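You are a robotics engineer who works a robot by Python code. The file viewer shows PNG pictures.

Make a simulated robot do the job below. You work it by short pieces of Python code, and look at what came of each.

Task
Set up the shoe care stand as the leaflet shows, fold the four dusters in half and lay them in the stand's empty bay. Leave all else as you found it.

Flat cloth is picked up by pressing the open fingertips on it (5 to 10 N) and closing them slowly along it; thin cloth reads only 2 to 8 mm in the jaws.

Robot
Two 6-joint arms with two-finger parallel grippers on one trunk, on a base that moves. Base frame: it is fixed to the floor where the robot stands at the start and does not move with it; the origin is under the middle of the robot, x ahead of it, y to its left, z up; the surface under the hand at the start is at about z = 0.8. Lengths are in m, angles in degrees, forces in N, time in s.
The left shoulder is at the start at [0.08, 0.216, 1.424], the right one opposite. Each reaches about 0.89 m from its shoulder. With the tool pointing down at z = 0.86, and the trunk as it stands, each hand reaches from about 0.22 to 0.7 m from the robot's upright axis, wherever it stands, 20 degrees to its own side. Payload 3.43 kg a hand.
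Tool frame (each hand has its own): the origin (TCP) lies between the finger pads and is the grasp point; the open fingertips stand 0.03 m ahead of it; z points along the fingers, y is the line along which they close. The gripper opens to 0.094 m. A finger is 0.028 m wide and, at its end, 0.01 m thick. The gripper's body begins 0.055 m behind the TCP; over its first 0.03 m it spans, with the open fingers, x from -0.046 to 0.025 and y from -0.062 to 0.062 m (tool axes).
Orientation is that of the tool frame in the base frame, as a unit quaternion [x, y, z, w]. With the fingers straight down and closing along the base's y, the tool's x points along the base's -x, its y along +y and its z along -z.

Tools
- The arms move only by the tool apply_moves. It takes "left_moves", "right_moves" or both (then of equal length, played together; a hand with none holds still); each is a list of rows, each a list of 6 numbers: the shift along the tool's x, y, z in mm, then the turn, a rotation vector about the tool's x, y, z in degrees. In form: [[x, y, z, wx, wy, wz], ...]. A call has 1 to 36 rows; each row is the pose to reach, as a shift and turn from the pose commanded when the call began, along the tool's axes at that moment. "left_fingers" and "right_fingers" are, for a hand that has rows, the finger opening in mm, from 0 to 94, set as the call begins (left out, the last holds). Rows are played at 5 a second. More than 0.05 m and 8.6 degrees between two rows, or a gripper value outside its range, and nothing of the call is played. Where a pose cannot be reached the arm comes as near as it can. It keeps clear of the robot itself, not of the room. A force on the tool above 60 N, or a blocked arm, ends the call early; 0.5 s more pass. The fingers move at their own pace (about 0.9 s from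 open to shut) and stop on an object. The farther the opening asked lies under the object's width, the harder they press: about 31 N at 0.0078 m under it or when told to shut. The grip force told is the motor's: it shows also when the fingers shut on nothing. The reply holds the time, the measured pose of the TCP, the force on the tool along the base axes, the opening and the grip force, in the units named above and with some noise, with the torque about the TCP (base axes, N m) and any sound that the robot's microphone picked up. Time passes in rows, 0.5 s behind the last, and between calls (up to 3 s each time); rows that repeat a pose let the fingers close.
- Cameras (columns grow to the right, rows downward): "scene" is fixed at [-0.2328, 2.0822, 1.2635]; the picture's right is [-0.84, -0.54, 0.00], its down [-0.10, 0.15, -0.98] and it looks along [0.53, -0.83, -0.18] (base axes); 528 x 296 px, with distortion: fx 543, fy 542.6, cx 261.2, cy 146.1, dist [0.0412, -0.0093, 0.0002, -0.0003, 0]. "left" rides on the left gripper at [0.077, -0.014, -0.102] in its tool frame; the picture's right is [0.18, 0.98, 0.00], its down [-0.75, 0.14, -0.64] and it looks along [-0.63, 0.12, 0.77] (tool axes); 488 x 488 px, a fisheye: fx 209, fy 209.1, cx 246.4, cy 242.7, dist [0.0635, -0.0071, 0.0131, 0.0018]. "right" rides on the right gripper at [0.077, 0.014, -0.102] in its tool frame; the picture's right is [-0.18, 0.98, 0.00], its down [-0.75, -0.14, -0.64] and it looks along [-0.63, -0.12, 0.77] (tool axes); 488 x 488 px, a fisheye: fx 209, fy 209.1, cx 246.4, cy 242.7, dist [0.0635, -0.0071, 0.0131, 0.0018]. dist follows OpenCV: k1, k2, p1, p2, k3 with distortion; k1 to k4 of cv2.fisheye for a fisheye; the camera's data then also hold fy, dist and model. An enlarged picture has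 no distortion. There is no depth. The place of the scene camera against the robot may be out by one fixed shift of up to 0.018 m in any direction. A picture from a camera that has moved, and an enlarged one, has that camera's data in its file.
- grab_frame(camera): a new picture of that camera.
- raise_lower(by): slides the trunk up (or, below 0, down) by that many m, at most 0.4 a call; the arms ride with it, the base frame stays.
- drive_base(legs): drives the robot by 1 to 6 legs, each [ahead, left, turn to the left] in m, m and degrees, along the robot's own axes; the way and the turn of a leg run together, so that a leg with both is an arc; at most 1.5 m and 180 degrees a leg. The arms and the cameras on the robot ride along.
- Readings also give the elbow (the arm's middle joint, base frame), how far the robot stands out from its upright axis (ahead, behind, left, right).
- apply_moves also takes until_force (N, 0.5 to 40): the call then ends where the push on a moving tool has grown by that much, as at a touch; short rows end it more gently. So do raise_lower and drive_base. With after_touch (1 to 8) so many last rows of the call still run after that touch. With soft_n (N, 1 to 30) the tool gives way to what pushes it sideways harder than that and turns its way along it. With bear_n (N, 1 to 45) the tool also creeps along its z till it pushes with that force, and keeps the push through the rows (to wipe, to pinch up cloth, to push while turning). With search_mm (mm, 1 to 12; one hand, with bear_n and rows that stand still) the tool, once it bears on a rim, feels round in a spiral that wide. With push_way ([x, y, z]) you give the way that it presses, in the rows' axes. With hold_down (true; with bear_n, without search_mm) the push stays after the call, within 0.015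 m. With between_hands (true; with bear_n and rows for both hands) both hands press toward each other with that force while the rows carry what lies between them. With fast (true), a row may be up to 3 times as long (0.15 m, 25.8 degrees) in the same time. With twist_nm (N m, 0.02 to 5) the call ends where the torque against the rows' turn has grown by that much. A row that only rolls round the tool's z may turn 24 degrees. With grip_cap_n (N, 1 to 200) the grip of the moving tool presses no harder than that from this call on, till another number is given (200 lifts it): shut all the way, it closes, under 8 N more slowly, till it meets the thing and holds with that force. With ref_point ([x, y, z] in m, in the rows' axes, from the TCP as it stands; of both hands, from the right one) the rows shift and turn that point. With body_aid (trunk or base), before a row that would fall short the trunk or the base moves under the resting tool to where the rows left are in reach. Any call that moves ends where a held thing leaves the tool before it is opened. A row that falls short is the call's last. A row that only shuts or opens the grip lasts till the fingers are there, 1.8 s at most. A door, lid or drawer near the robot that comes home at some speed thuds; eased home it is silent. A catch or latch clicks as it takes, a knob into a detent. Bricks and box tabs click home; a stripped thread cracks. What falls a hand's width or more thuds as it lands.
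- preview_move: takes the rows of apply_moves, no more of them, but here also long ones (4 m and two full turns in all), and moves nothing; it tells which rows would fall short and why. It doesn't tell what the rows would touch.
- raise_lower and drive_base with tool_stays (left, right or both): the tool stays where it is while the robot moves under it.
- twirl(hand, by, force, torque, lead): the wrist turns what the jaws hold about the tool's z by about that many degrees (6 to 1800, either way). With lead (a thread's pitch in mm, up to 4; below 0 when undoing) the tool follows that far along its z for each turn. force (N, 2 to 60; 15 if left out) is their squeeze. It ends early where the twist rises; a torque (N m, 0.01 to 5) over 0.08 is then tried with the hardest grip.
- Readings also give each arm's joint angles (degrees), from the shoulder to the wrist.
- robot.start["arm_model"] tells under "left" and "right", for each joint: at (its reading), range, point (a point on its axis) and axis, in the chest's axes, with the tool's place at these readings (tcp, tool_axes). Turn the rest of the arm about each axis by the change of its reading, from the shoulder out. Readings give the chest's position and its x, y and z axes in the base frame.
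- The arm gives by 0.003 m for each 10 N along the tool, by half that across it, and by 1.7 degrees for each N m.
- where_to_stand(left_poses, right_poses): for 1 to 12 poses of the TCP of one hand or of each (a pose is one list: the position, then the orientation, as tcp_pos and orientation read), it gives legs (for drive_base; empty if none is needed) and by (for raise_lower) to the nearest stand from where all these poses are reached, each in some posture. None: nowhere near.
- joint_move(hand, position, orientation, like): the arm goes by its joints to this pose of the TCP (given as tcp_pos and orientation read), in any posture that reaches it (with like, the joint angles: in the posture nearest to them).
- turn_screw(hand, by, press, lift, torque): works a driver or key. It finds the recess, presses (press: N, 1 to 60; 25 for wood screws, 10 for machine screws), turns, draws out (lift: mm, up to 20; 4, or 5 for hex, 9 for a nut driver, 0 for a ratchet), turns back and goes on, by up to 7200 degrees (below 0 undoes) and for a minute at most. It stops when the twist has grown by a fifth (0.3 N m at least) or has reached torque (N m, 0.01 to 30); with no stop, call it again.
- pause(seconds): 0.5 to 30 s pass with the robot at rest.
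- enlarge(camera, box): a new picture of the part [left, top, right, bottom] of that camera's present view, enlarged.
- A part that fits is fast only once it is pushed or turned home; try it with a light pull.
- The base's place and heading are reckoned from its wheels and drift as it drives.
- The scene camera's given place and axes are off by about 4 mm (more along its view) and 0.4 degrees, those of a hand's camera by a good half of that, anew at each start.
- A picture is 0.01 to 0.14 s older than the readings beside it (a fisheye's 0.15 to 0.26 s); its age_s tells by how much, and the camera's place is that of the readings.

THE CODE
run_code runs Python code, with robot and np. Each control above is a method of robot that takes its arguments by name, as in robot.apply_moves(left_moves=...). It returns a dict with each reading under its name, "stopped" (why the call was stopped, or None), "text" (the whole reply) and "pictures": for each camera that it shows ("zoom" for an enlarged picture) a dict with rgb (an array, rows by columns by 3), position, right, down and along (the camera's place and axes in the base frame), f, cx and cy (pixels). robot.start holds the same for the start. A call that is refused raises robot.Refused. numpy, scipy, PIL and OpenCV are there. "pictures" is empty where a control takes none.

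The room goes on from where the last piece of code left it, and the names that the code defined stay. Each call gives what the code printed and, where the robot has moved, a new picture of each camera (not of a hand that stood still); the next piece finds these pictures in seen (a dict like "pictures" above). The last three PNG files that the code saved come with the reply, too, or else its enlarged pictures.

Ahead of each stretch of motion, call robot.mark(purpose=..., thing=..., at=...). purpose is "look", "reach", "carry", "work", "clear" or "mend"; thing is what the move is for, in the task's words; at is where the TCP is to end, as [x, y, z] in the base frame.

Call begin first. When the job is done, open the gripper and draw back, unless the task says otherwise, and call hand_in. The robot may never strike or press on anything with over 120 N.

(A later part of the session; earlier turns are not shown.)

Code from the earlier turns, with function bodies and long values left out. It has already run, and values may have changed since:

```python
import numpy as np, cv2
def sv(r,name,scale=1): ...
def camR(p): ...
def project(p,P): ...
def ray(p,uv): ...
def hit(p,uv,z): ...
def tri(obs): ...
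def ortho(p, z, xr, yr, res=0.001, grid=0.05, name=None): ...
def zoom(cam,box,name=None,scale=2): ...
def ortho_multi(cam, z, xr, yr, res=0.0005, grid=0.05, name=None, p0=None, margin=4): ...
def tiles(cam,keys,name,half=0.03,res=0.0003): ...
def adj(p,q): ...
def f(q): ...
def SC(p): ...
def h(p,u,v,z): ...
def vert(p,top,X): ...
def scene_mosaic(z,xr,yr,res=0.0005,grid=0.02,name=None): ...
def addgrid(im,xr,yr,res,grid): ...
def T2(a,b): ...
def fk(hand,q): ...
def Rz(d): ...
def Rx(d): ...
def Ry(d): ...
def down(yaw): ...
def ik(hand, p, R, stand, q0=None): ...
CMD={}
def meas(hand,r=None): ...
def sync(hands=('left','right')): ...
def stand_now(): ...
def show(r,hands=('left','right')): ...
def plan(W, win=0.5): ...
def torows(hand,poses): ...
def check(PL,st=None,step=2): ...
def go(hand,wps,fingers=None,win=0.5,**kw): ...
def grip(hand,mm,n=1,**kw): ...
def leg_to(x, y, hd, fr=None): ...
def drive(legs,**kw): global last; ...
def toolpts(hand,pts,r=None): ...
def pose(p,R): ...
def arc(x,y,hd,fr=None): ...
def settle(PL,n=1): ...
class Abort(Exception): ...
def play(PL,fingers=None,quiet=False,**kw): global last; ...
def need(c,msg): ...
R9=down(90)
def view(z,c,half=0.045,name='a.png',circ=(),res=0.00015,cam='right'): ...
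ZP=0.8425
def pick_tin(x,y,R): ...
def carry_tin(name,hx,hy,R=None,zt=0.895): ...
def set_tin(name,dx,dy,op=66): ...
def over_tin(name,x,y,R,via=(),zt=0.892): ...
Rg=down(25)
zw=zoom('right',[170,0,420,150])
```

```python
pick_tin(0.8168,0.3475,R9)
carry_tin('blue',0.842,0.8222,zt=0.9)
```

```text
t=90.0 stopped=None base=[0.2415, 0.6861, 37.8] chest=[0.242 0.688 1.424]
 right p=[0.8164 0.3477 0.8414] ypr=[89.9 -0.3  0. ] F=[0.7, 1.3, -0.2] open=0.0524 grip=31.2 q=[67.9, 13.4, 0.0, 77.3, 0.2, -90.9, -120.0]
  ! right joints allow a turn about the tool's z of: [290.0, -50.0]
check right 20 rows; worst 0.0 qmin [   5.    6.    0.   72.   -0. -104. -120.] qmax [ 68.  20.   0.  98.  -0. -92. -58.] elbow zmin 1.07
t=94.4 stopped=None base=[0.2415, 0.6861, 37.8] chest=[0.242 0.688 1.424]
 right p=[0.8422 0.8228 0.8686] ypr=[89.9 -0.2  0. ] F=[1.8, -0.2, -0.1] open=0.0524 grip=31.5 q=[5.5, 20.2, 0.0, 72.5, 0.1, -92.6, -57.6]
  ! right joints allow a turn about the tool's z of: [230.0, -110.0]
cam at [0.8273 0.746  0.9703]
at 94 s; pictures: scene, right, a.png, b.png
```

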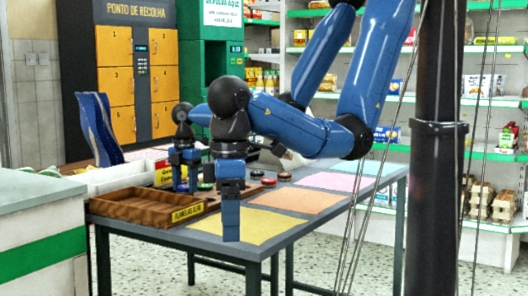

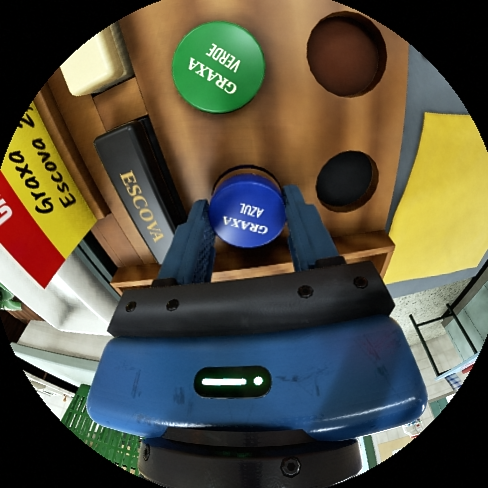

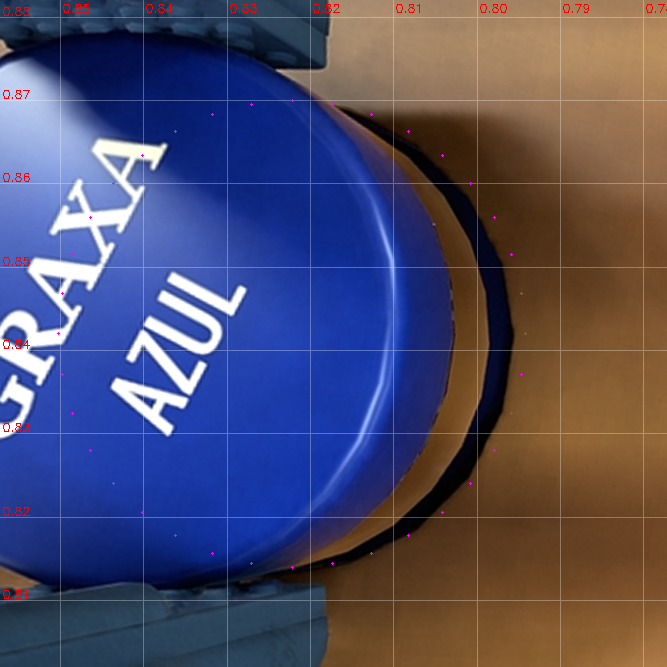

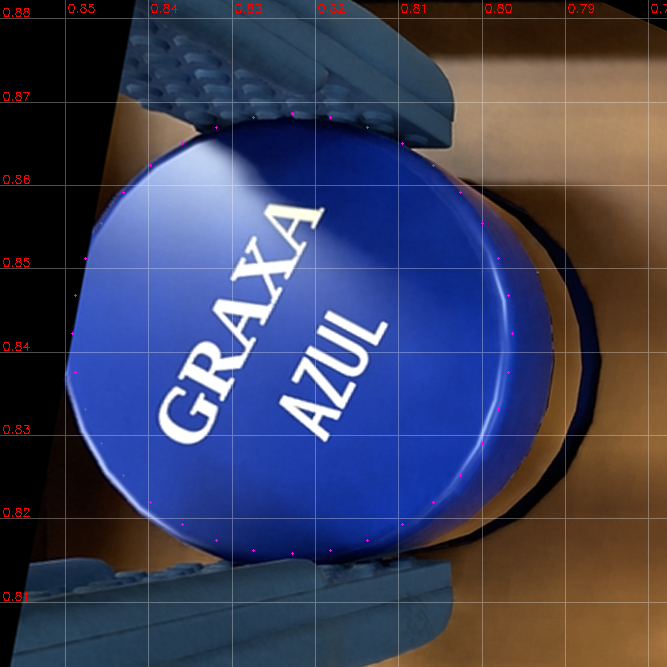

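```python
set_tin('blue',-0.0002,0.0011)
za=over_tin('red',0.7338,0.513,R9)
```

```text
t=95.9 stopped=None base=[0.2415, 0.6861, 37.8] chest=[0.242 0.688 1.424]
 right p=[0.8422 0.8241 0.8515] ypr=[89.9 -0.2  0. ] F=[1.0, -0.7, 2.2] open=0.0524 grip=30.7 q=[5.4, 20.6, 0.0, 68.6, 0.1, -89.2, -57.5]
  ! right joints allow a turn about the tool's z of: [230.0, -110.0]
check right 15 rows; worst 0.0 qmin [   5.   -9.    0.   70.   -0. -103. -100.] qmax [ 48.  20.   0. 110.  -0. -90. -58.] elbow zmin 1.06
t=100.2 stopped=None base=[0.2415, 0.6861, 37.8] chest=[0.242 0.688 1.424]
 right p=[0.7333 0.5134 0.8674] ypr=[89.9 -0.2  0. ] F=[2.0, 0.2, -1.0] open=0.0665 grip=0.0 q=[48.1, -8.8, 0.0, 107.8, 0.2, -99.0, -100.2]
  ! right joints allow a turn about the tool's z of: [270.0, -70.0]
cam at [0.7186 0.4364 0.9688]
at 100 s; pictures: scene, right, a.png
```

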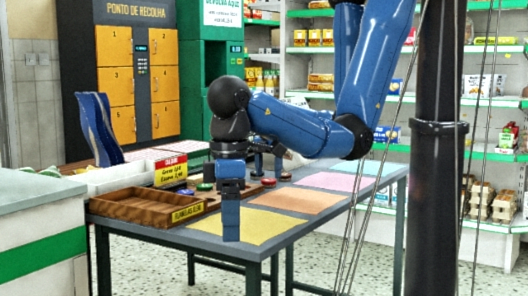

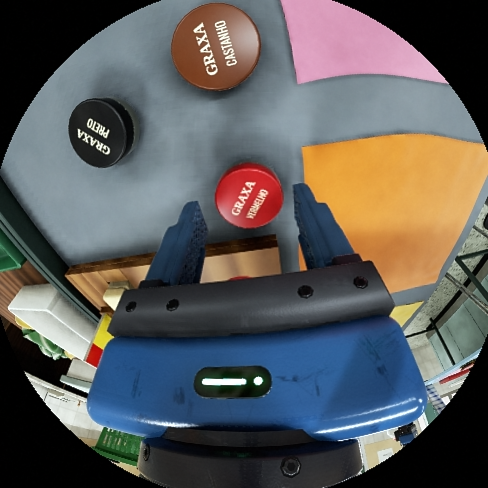

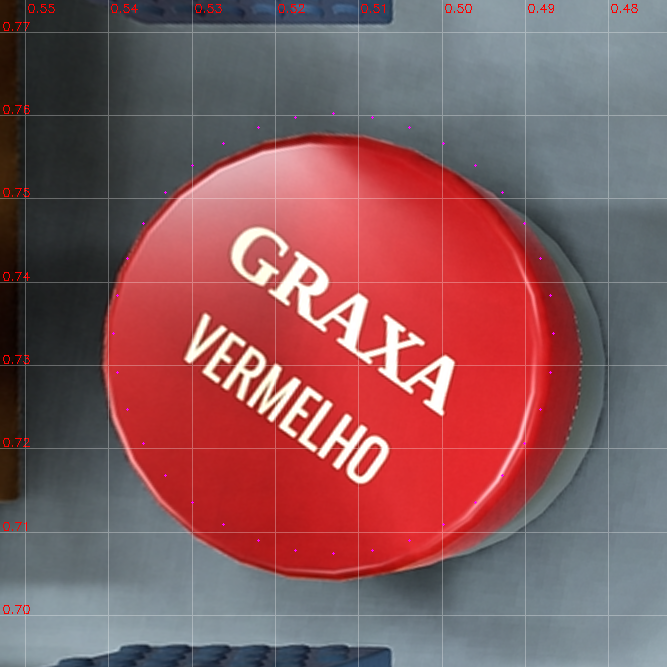

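```python
zw=zoom('right',[50,0,300,200])
_=ortho(zw,0.8245,(0.68,0.88),(0.36,0.48),0.0002,0.01,'c.png')
pick_tin(0.7318,0.5142,R9)
carry_tin('red',0.7583,0.6332,zt=0.885)
```

```text
t=103.0 stopped=None base=[0.2415, 0.6861, 37.8] chest=[0.242 0.688 1.424]
 right p=[0.7317 0.5149 0.8418] ypr=[89.9 -0.2  0.1] F=[0.5, 0.9, 0.0] open=0.0527 grip=31.2 q=[47.9, -9.1, 0.0, 103.4, 0.1, -94.4, -99.9]
  ! right joints allow a turn about the tool's z of: [270.0, -70.0]
check right 9 rows; worst 0.0 qmin [  26.   -9.    0.  104.   -0. -102. -100.] qmax [ 48.  -5.   0. 110.  -0. -95. -78.] elbow zmin 1.06
t=105.1 stopped=None base=[0.2415, 0.6861, 37.8] chest=[0.242 0.688 1.424]
 right p=[0.7584 0.6333 0.8682] ypr=[89.9 -0.1  0.1] F=[0.6, -1.2, 0.8] open=0.0527 grip=30.3 q=[26.1, -4.5, 0.0, 103.7, 0.2, -99.2, -78.2]
  ! right joints allow a turn about the tool's z of: [250.0, -90.0]
cam at [0.7436 0.5564 0.9697]
at 105 s; pictures: scene, right, c.png, a.png, b.png
```

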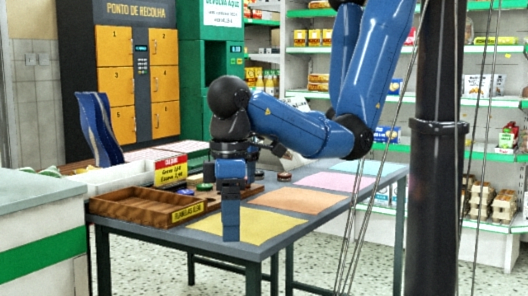

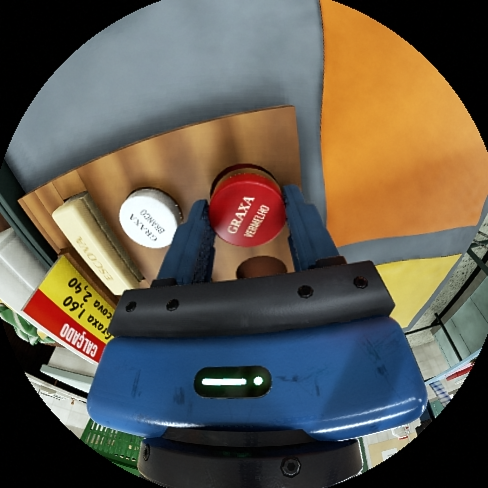

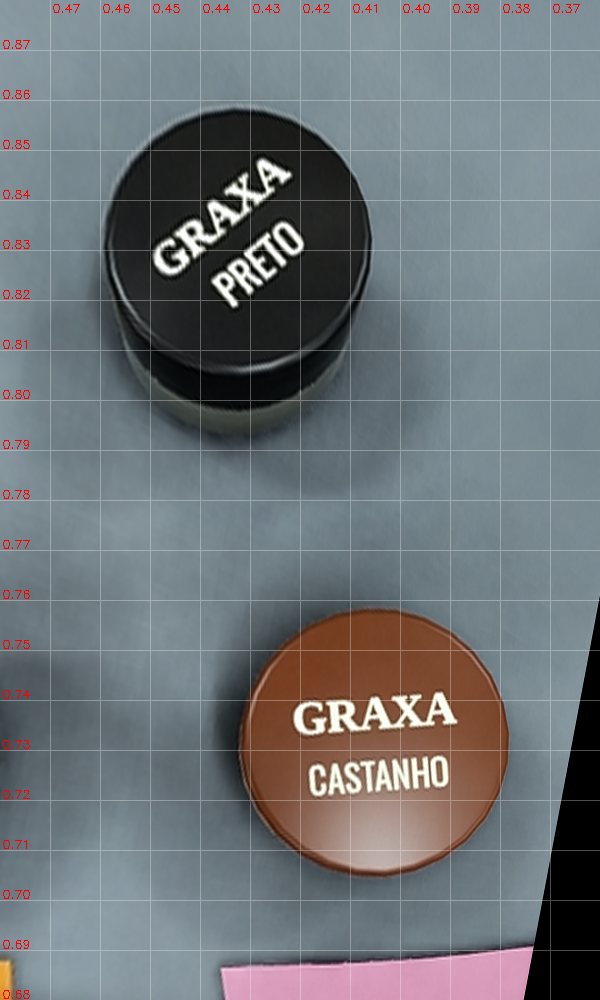

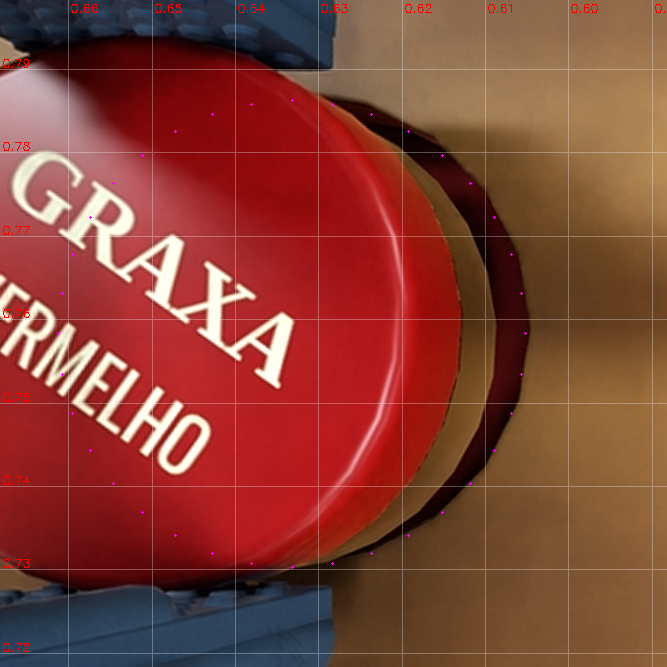

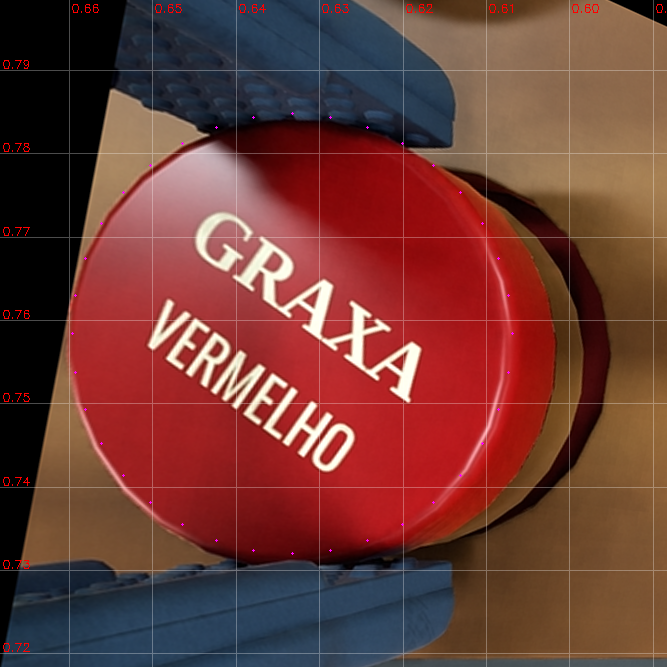

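```python
set_tin('red',0.0006,0.0003)
za=over_tin('brown',0.732,0.4055,R9)
```

```text
t=106.5 stopped=None base=[0.2415, 0.6861, 37.8] chest=[0.242 0.688 1.424]
 right p=[0.7589 0.6336 0.8517] ypr=[89.9 -0.1  0.1] F=[0.9, -0.8, 5.0] open=0.0527 grip=30.9 q=[26.1, -4.4, 0.0, 100.6, 0.2, -96.2, -78.2]
  ! right joints allow a turn about the tool's z of: [250.0, -90.0]
check right 13 rows; worst 0.0 qmin [  26.   -7.    0.  101.   -0. -103. -119.] qmax [ 66.  -3.   0. 110.  -0. -97. -78.] elbow zmin 1.06
t=110.3 stopped=None base=[0.2415, 0.6861, 37.8] chest=[0.242 0.688 1.424]
 right p=[0.7313 0.4058 0.8675] ypr=[89.9 -0.2  0. ] F=[1.5, -0.2, 1.1] open=0.0658 grip=0.1 q=[66.6, -3.4, 0.0, 102.4, 0.1, -99.1, -118.7]
  ! right joints allow a turn about the tool's z of: [290.0, -50.0]
cam at [0.7166 0.3289 0.9689]
at 110 s; pictures: scene, right, a.png
```

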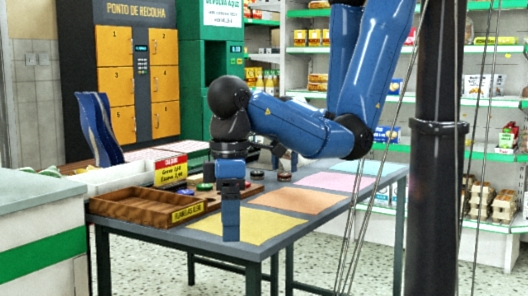

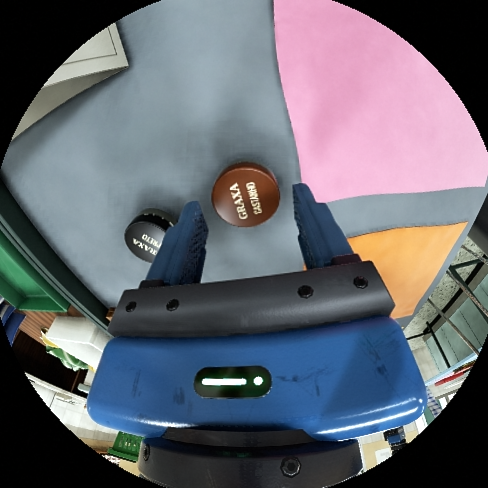

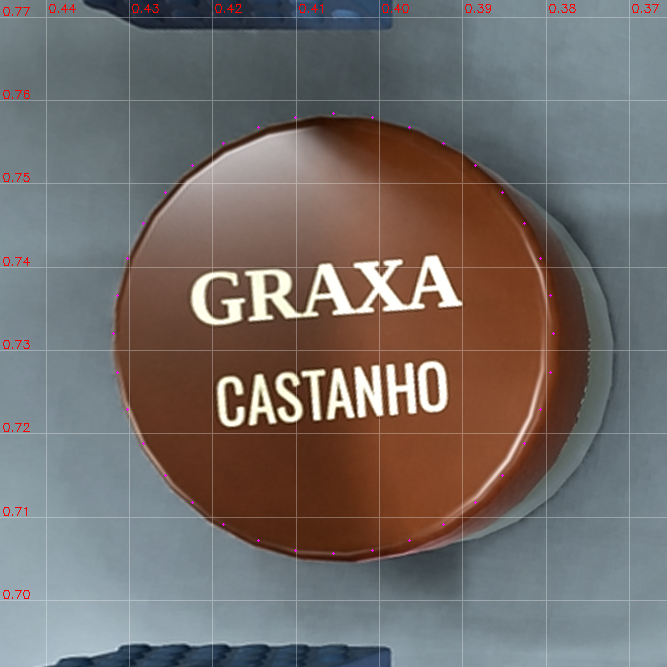

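```python
pick_tin(0.7322,0.4053,R9)
carry_tin('brown',0.7585,0.728,zt=0.898)
```

```text
t=112.8 stopped=None base=[0.2415, 0.6861, 37.8] chest=[0.242 0.688 1.424]
 right p=[0.7314 0.4056 0.8414] ypr=[89.9 -0.2  0.1] F=[1.4, 1.1, 0.1] open=0.0524 grip=30.9 q=[66.6, -3.3, 0.0, 97.6, 0.1, -94.5, -118.7]
  ! right joints allow a turn about the tool's z of: [290.0, -50.0]
check right 16 rows; worst 0.0 qmin [  11.   -7.    0.   98.   -0. -104. -119.] qmax [ 66.   0.   0. 112.  -0. -95. -63.] elbow zmin 1.06
t=116.4 stopped=None base=[0.2415, 0.6861, 37.8] chest=[0.242 0.688 1.424]
 right p=[0.7587 0.7287 0.8683] ypr=[89.9 -0.1  0.1] F=[-0.4, 0.0, -0.4] open=0.0524 grip=31.1 q=[11.1, 0.5, 0.0, 98.3, 0.2, -98.8, -63.2]
  ! right joints allow a turn about the tool's z of: [230.0, -100.0]
cam at [0.7439 0.6519 0.9699]
at 116 s; pictures: scene, right, a.png, b.png
```

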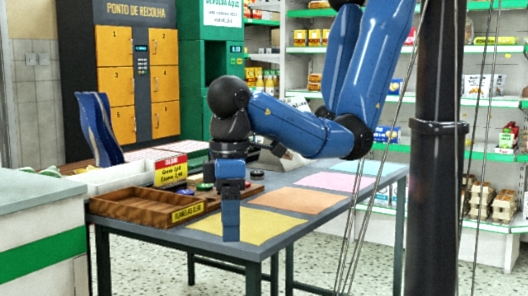

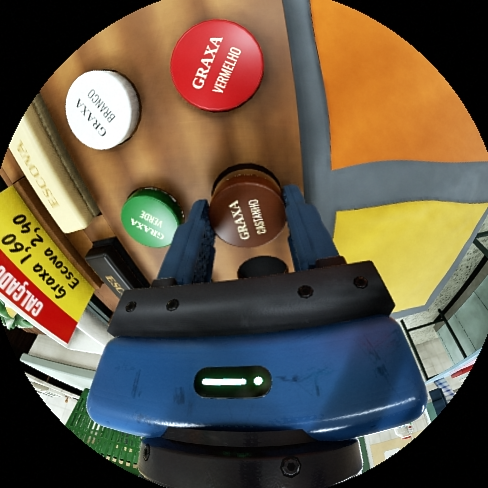

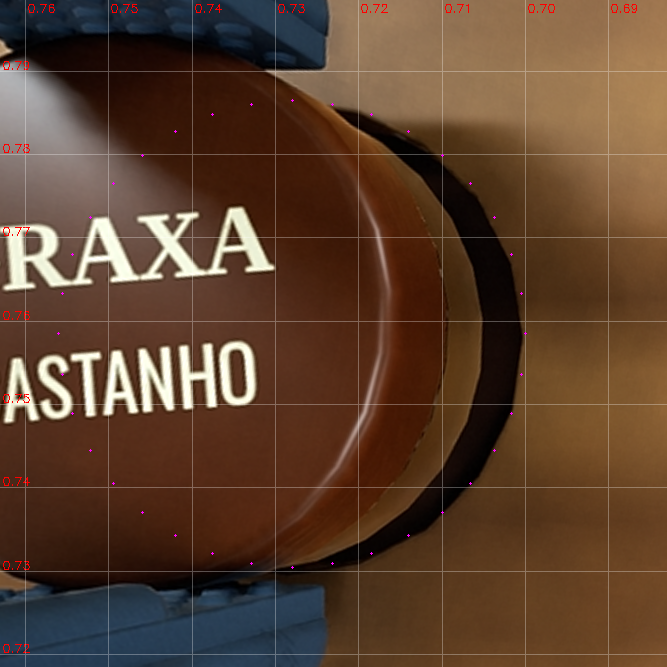

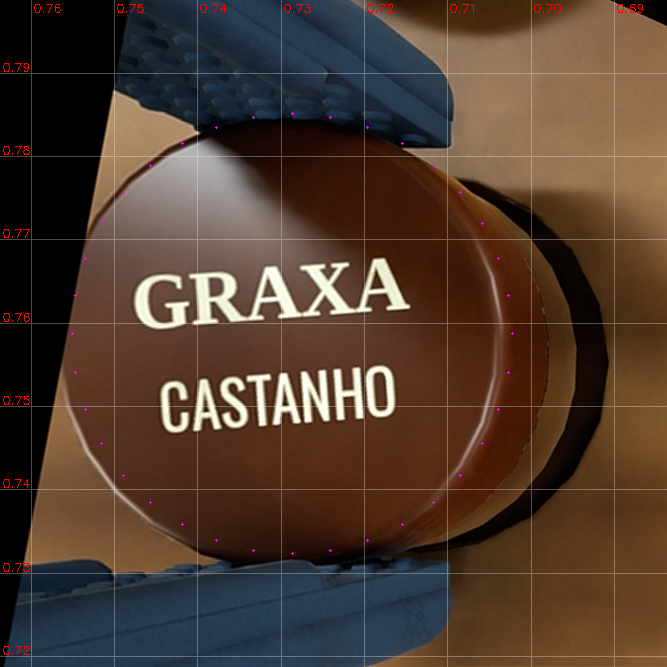

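```python
set_tin('brown',-0.0001,-0.0003)
za=over_tin('black',0.8322,0.433,R9)
```

```text
t=117.6 stopped=None base=[0.2415, 0.6861, 37.8] chest=[0.242 0.688 1.424]
 right p=[0.7588 0.7279 0.8514] ypr=[89.9 -0.2  0. ] F=[0.3, -0.4, 3.0] open=0.0524 grip=30.6 q=[11.2, 0.4, 0.0, 95.3, 0.1, -95.7, -63.3]
  ! right joints allow a turn about the tool's z of: [230.0, -100.0]
check right 15 rows; worst 0.0 qmin [  11.   -1.    0.   87.   -0. -103. -109.] qmax [ 56.  10.   0. 104.  -0. -97. -63.] elbow zmin 1.06
t=121.8 stopped=None base=[0.2415, 0.6861, 37.8] chest=[0.242 0.688 1.424]
 right p=[0.8317 0.4329 0.8671] ypr=[89.9 -0.2  0. ] F=[1.5, 0.2, 0.0] open=0.0655 grip=0.1 q=[56.6, 9.5, 0.0, 87.2, 0.2, -96.7, -108.7]
  ! right joints allow a turn about the tool's z of: [280.0, -60.0]
cam at [0.8169 0.356  0.9685]
at 122 s; pictures: scene, right, a.png
```

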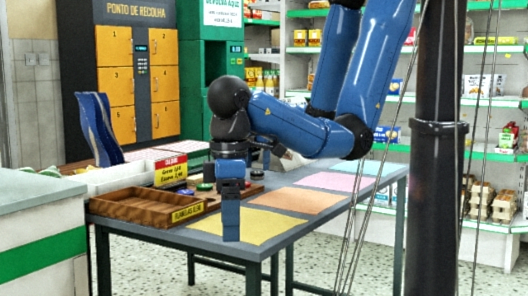

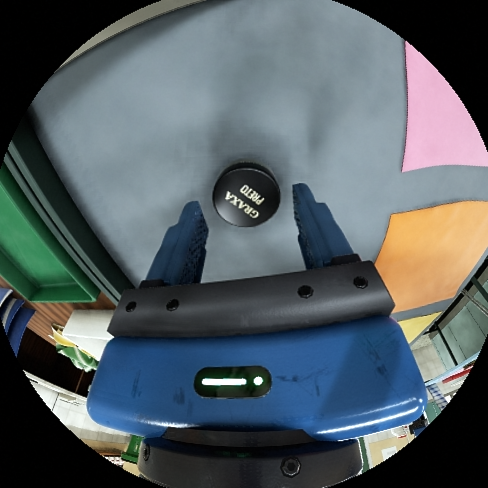

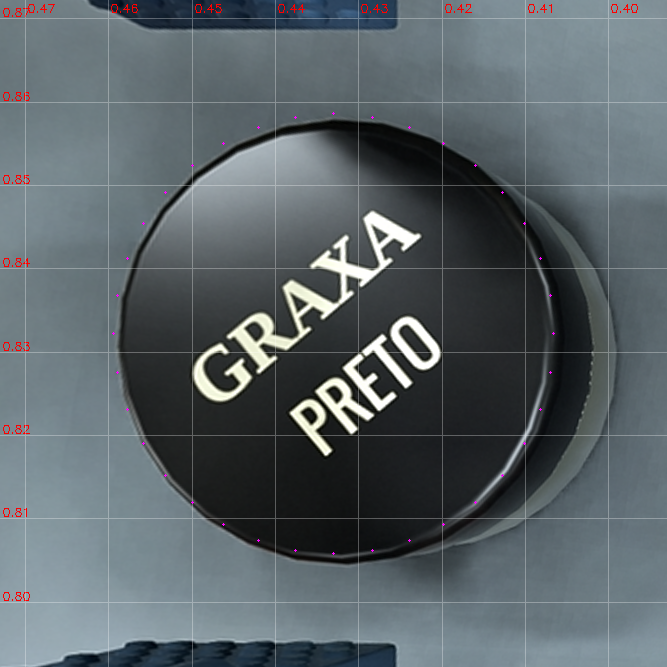

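```python
pick_tin(0.8322,0.4325,R9)
carry_tin('black',0.7583,0.8224,zt=0.9)
```

```text
t=124.5 stopped=None base=[0.2415, 0.6861, 37.8] chest=[0.242 0.688 1.424]
 right p=[0.8318 0.4328 0.8419] ypr=[89.9 -0.2  0.1] F=[1.2, 0.5, 0.9] open=0.0527 grip=31.1 q=[56.6, 9.8, 0.0, 82.3, 0.1, -92.2, -108.7]
  ! right joints allow a turn about the tool's z of: [280.0, -60.0]
check right 18 rows; worst 0.0 qmin [  -1.    1.    0.   84.   -0. -104. -109.] qmax [ 57.  10.   0. 103.  -0. -93. -51.] elbow zmin 1.06
t=128.3 stopped=None base=[0.2415, 0.6861, 37.8] chest=[0.242 0.688 1.424]
 right p=[0.7579 0.8229 0.8686] ypr=[89.9 -0.1  0.1] F=[0.9, 0.9, -0.2] open=0.0527 grip=30.8 q=[-0.8, 8.6, 0.0, 88.6, 0.1, -97.2, -51.3]
  ! right joints allow a turn about the tool's z of: [220.0, -120.0]
cam at [0.7432 0.7461 0.9702]
at 128 s; pictures: scene, right, a.png, b.png
```

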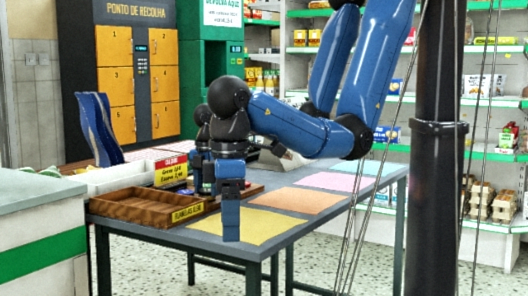

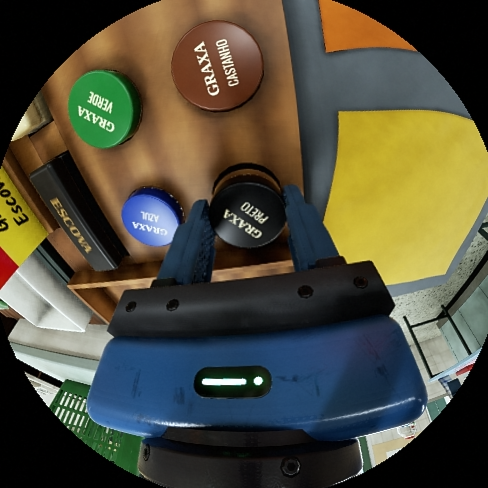

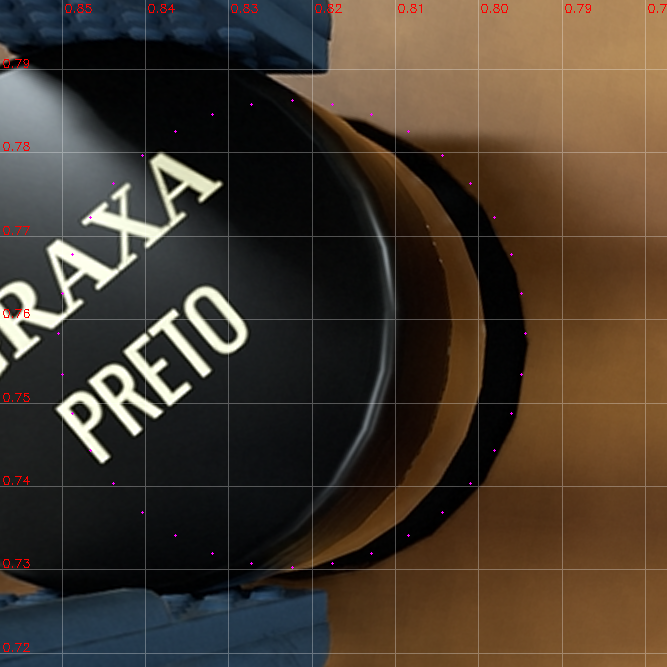

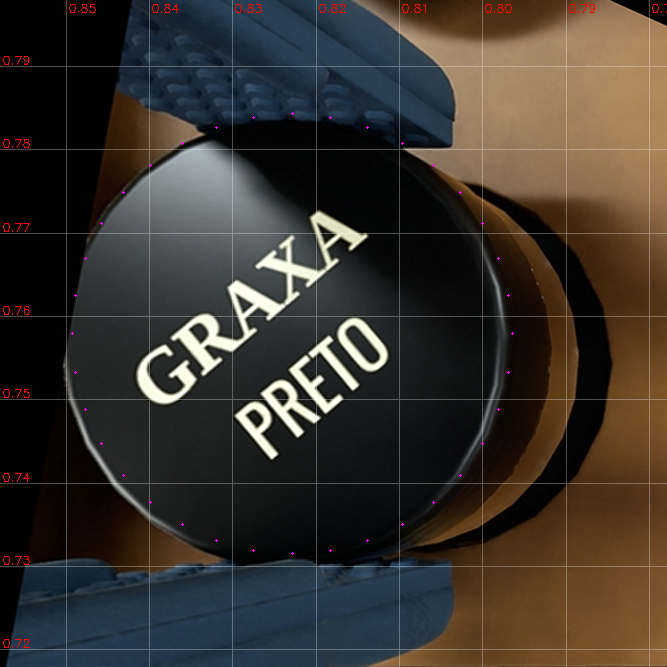

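```python
set_tin('black',0.0,-0.0003)
p=CMD['right'][0]
go('right',[((p[0],p[1],0.91),R9,0.1)])
```

```text
t=129.6 stopped=None base=[0.2415, 0.6861, 37.8] chest=[0.242 0.688 1.424]
 right p=[0.7589 0.8227 0.8519] ypr=[89.9 -0.2  0. ] F=[2.1, 0.9, 3.2] open=0.0524 grip=31.8 q=[-0.7, 8.7, 0.0, 85.5, 0.1, -94.1, -51.4]
  ! right joints allow a turn about the tool's z of: [220.0, -120.0]
t=132.2 stopped=None base=[0.2415, 0.6861, 37.8] chest=[0.242 0.688 1.424]
 right p=[0.7587 0.8224 0.9101] ypr=[89.9 -0.2  0. ] F=[1.3, 0.6, -1.5] open=0.0655 grip=0.0 q=[-0.7, 9.0, 0.0, 95.5, 0.1, -104.4, -51.4]
  ! right joints allow a turn about the tool's z of: [220.0, -120.0]
at 132 s; pictures: scene, right
```

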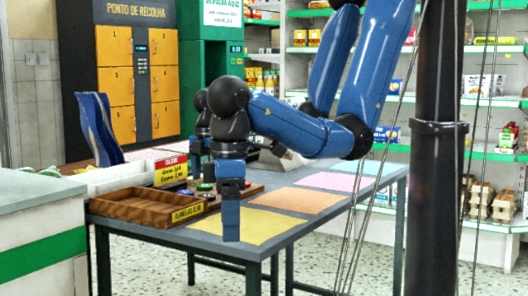

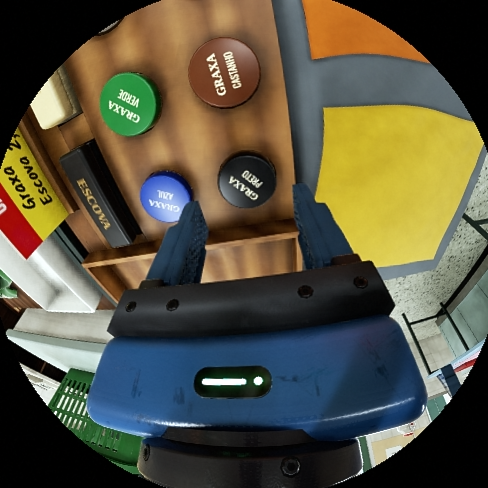

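```python
zy,_=ortho_multi('right',0.8015,(0.40,0.74),(0.72,1.08),0.0004,0.02,'a.png')
def preview(W,dz=0):
    a={}
    for h_,L in W.items(): a[h_+'_moves']=torows(h_,[(np.array(p)+[0,0,dz],R) for p,R in L])
    r=robot.preview_move(**a); print(r['text']); return r
def tip_pose(x,y,z,yaw,tilt):
    R=Rx(tilt)@down(yaw); return (np.array([x,y,z])-0.03*R[:,2],R)
print(tip_pose(0.95,0.94,0.83,0,25))
for yr in (0,180):
    print('yaw',yr)
    preview({'left':[tip_pose(0.48,0.895,0.88,0,0),tip_pose(0.48,0.895,0.80,0,0),tip_pose(0.48,0.895,0.92,0,0),tip_pose(0.62,0.96,0.95,0,0)],
             'right':[tip_pose(0.66,0.895,0.88,yr,0),tip_pose(0.66,0.895,0.80,yr,0),tip_pose(0.66,0.895,0.92,yr,0),tip_pose(0.80,0.96,0.95,yr,20)]})
    preview({'left':[tip_pose(0.62,0.96,0.87,0,0),tip_pose(0.767,1.03,0.95,0,10),tip_pose(0.767,1.03,0.90,0,10),tip_pose(0.767,0.98,0.86,0,10),tip_pose(0.767,0.937,0.825,0,15)],
             'right':[tip_pose(0.80,0.96,0.87,yr,20),tip_pose(0.947,1.03,0.95,yr,35),tip_pose(0.947,1.03,0.90,yr,35),tip_pose(0.947,0.98,0.86,yr,30),tip_pose(0.947,0.937,0.825,yr,22)]},dz=0.09)
```

```text
(array([0.95      , 0.92732145, 0.85718923]), array([[-1.        ,  0.        ,  0.        ],
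       [ 0.        ,  0.90630779,  0.42261826],
       [ 0.        ,  0.42261826, -0.90630779]]))
yaw 0
every row is in reach
left hand would fall short: row 1, 2 (row 1: joint 5 at its end (1 is at the shoulder); short by 0.431 m and 34.0 degrees; no clear posture reaches the last pose from here; it does with the base 0.0 m ahead and -0.1 to the left; it does with the tool turned by [-11.0, -10.0, -3.0] degrees about the base axes; with body_aid the robot looks for a place from which the rows are in reach)
yaw 180
every row is in reach
left hand would fall short: row 1, 2 (row 1: joint 5 at its end (1 is at the shoulder); short by 0.431 m and 34.0 degrees; no clear posture reaches the last pose from here; it does with the base 0.0 m ahead and -0.1 to the left; it does with the tool turned by [-11.0, -10.0, -3.0] degrees about the base axes; with body_aid the robot looks for a place from which the rows are in reach)
at 132 s; pictures: scene, a.png
```

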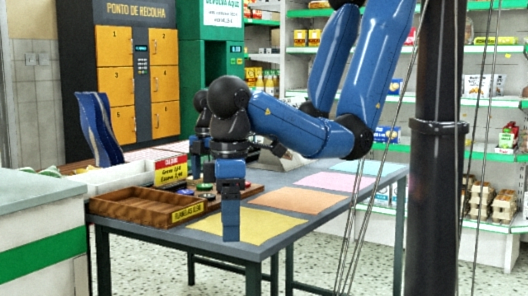

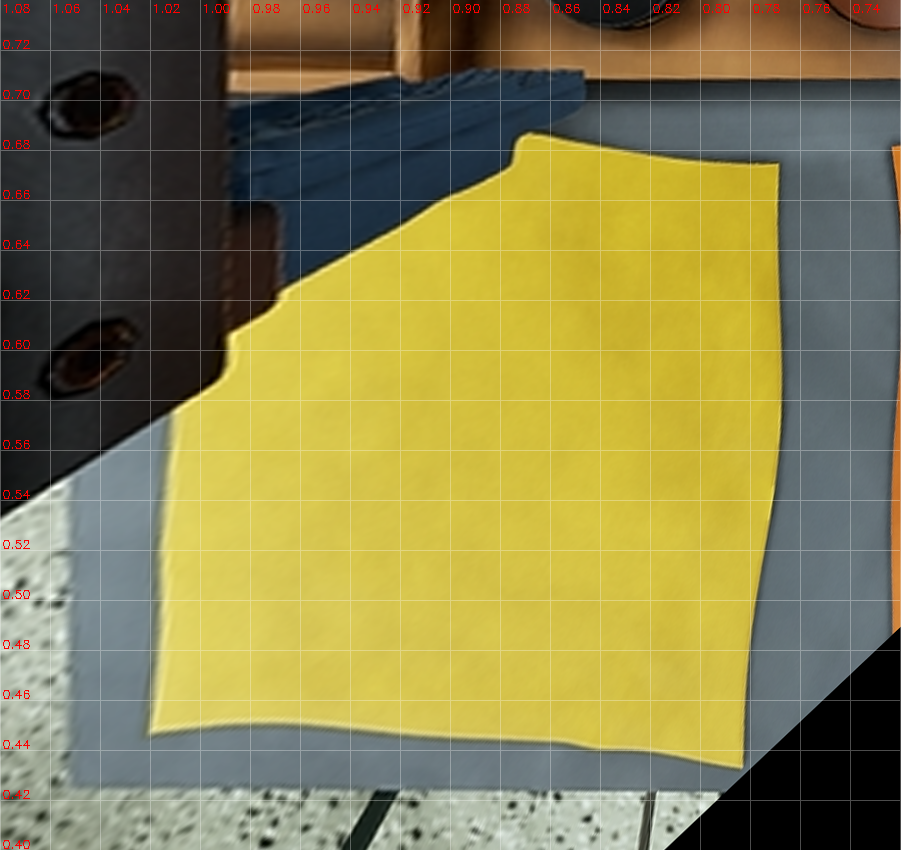

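```python
sync(['left'])
robot.mark(purpose='reach',thing='yellow duster',at=[0.656,0.888,0.832])
yw=-3.6
PL=plan({'left':[((0.38,1.16,0.925),down(22),0.2),((0.472,0.915,0.89),down(yw),0.2),((0.476,0.8997,0.87),down(yw),0.06)],
         'right':[((0.72,0.85,0.91),down(127),0.2),((0.658,0.886,0.89),down(180+yw),0.2),((0.656,0.8877,0.87),down(180+yw),0.06)]},win=0.5); check(PL)
play(settle(PL,1),{'left':56,'right':56})
_=ortho_multi('right',0.8015,(0.42,0.74),(0.73,1.07),0.0004,0.02,'a.png')
_=ortho_multi('left',0.8015,(0.40,0.72),(0.73,1.07),0.0004,0.02,'b.png')
```

```text
check left 16 rows; worst 0.0 qmin [ -39.  -11.    0.  100.   -0. -114.  -34.] qmax [ 33.  15.   0. 117.   0. -99.  -2.] elbow zmin 1.06
check right 16 rows; worst 0.0 qmin [ -18.    5.    0.   93.   -0. -105. -121.] qmax [ -1.   9.   0.  97.  -0. -98. -53.] elbow zmin 1.07
t=135.7 stopped=None base=[0.2415, 0.6861, 37.8] chest=[0.242 0.688 1.424]
 left p=[0.4759 0.8996 0.87  ] ypr=[-3.7  0.   0. ] F=[0.7, 1.4, 2.0] open=0.0559 grip=0.0 q=[-39.2, -8.5, 0.0, 107.9, 0.0, -99.4, -2.4]
 right p=[0.6565 0.8883 0.8698] ypr=[176.4   0.    0. ] F=[1.7, 0.1, 1.0] open=0.0554 grip=0.1 q=[-18.0, 5.2, 0.0, 93.1, 0.0, -98.2, -120.6]
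  ! left joints allow a turn about the tool's z of: [170.0, -170.0]
  ! right joints allow a turn about the tool's z of: [290.0, -50.0]
at 136 s; pictures: scene, right, left, a.png, b.png
```

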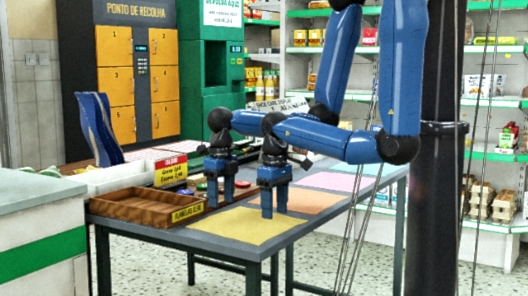

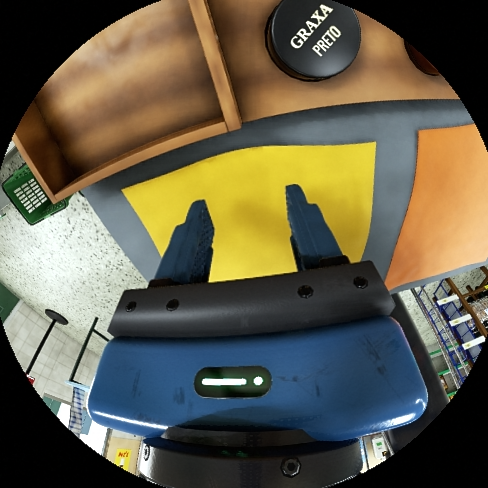

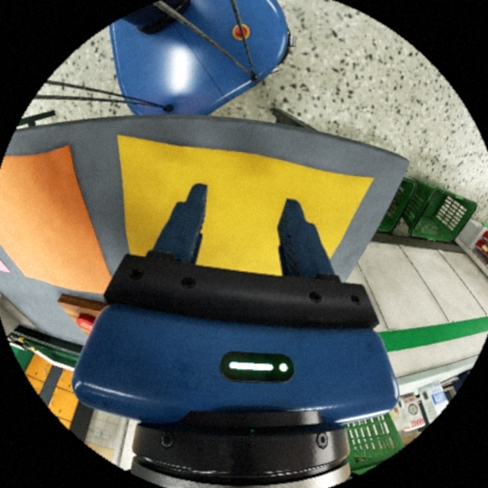

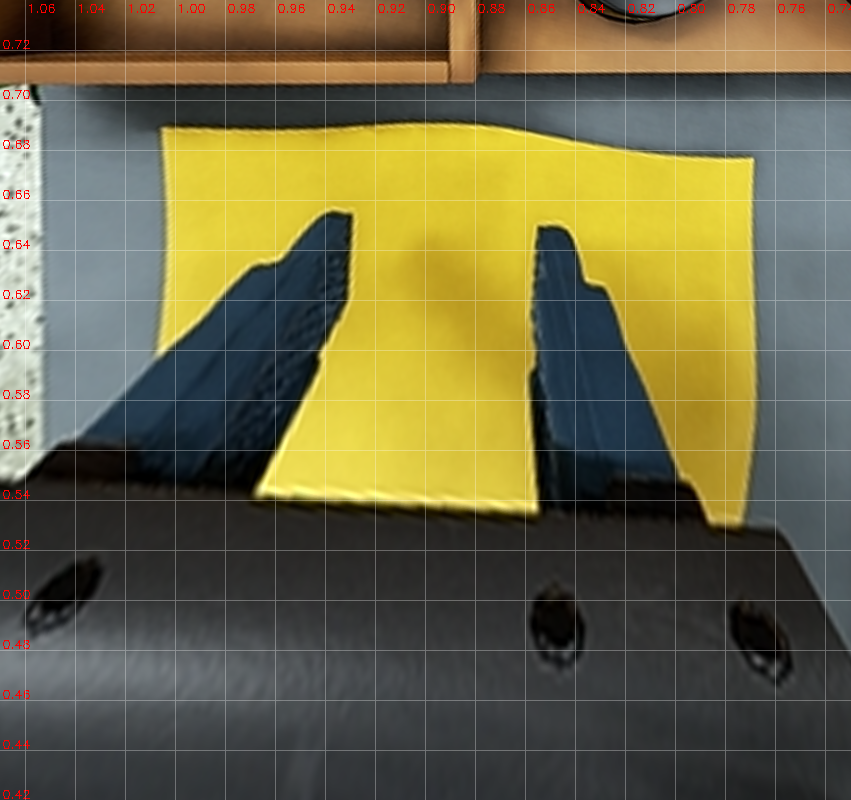

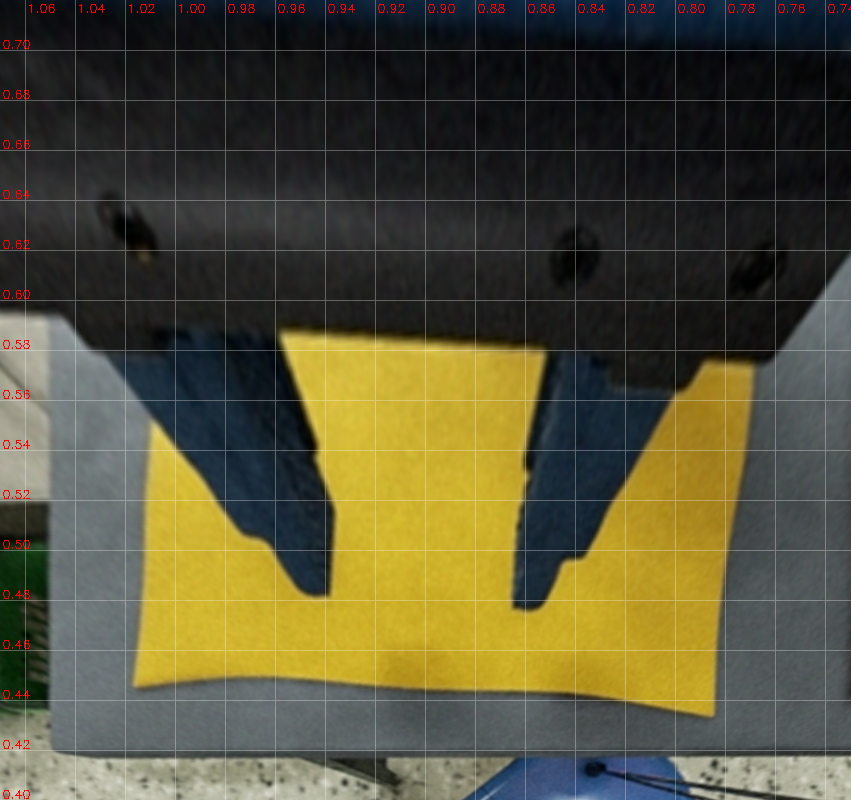

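```python
def still(n): return {h_:[CMD[h_]]*n for h_ in ('left','right')}
PL=plan({'left':[((0.477,0.8977,0.85),down(yw),0.06),((0.477,0.8977,0.836),down(yw),0.035)],
         'right':[((0.657,0.8862,0.85),down(180+yw),0.06),((0.657,0.8862,0.836),down(180+yw),0.035)]},win=0.3)
play(PL)
robot.mark(purpose='work',thing='pinch up the yellow duster along its middle to fold it',at=[0.657,0.8862,0.831])
play(still(7),bear_n=7)
```

```text
t=137.3 stopped=None base=[0.2415, 0.6861, 37.8] chest=[0.242 0.688 1.424]
 left p=[0.4769 0.8977 0.8363] ypr=[-3.7 -0.  -0.1] F=[0.4, 0.2, 0.7] open=0.0559 grip=0.0 q=[-39.5, -8.3, 0.0, 101.7, 0.1, -93.3, -2.0]
 right p=[0.6575 0.8872 0.8357] ypr=[176.4   0.    0. ] F=[1.4, 1.4, 0.4] open=0.0554 grip=0.1 q=[-17.8, 5.3, 0.0, 86.9, 0.0, -92.1, -120.8]
  ! left joints allow a turn about the tool's z of: [170.0, -170.0]
  ! right joints allow a turn about the tool's z of: [290.0, -50.0]
t=138.9 stopped=None base=[0.2415, 0.6861, 37.8] chest=[0.241 0.687 1.423]
 left p=[0.4771 0.8977 0.8314] ypr=[-3.7  0.   0. ] F=[0.7, 1.2, 6.4] open=0.0559 grip=0.0 q=[-39.5, -8.1, 0.0, 100.6, 0.0, -92.5, -2.1]
 right p=[0.6573 0.8872 0.8314] ypr=[176.3   0.2  -0. ] F=[0.9, -0.3, 5.9] open=0.0557 grip=0.0 q=[-17.8, 5.4, 0.0, 85.8, -0.1, -91.2, -120.7]
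  ! left joints allow a turn about the tool's z of: [170.0, -170.0]
  ! right joints allow a turn about the tool's z of: [290.0, -50.0]
at 139 s; pictures: scene, right, left
```

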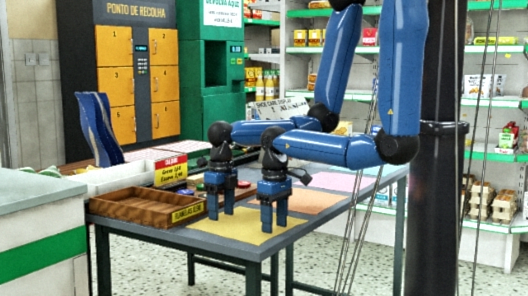

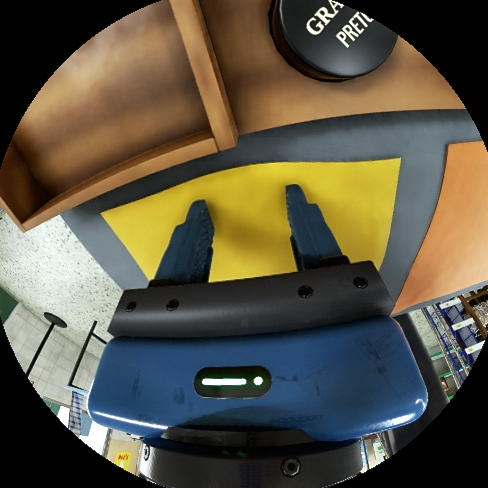

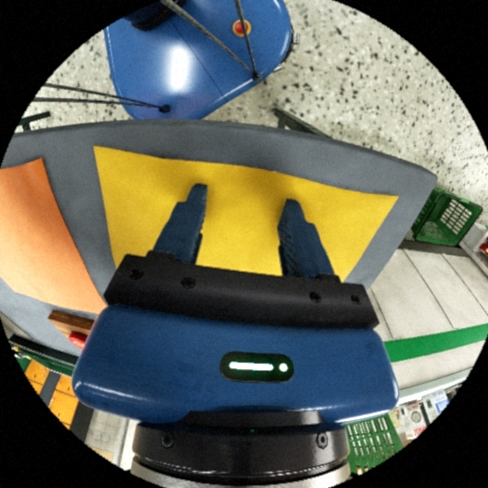

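```python
play(still(10),{'left':0,'right':0},bear_n=7,grip_cap_n=7.5)
_=zoom('scene',[190,175,320,250],'a.png')
_=zoom('right',[120,110,400,300],'b.png')
```

```text
t=145.3 stopped=None base=[0.2415, 0.6861, 37.8] chest=[0.241 0.687 1.423]
 left p=[0.4775 0.8974 0.8315] ypr=[-3.7 -0.1  0. ] F=[1.5, 2.4, 6.4] open=0.0103 grip=8.8 q=[-39.5, -8.0, 0.0, 100.5, 0.0, -92.4, -2.0]
 right p=[0.6574 0.887  0.8313] ypr=[176.2   0.3  -0.2] F=[0.5, -0.3, 6.7] open=0.0108 grip=7.7 q=[-17.8, 5.3, 0.0, 86.0, -0.2, -91.0, -120.6]
  ! left joints allow a turn about the tool's z of: [170.0, -170.0]
  ! right joints allow a turn about the tool's z of: [290.0, -50.0]
at 145 s; pictures: scene, right, left, a.png, b.png
```

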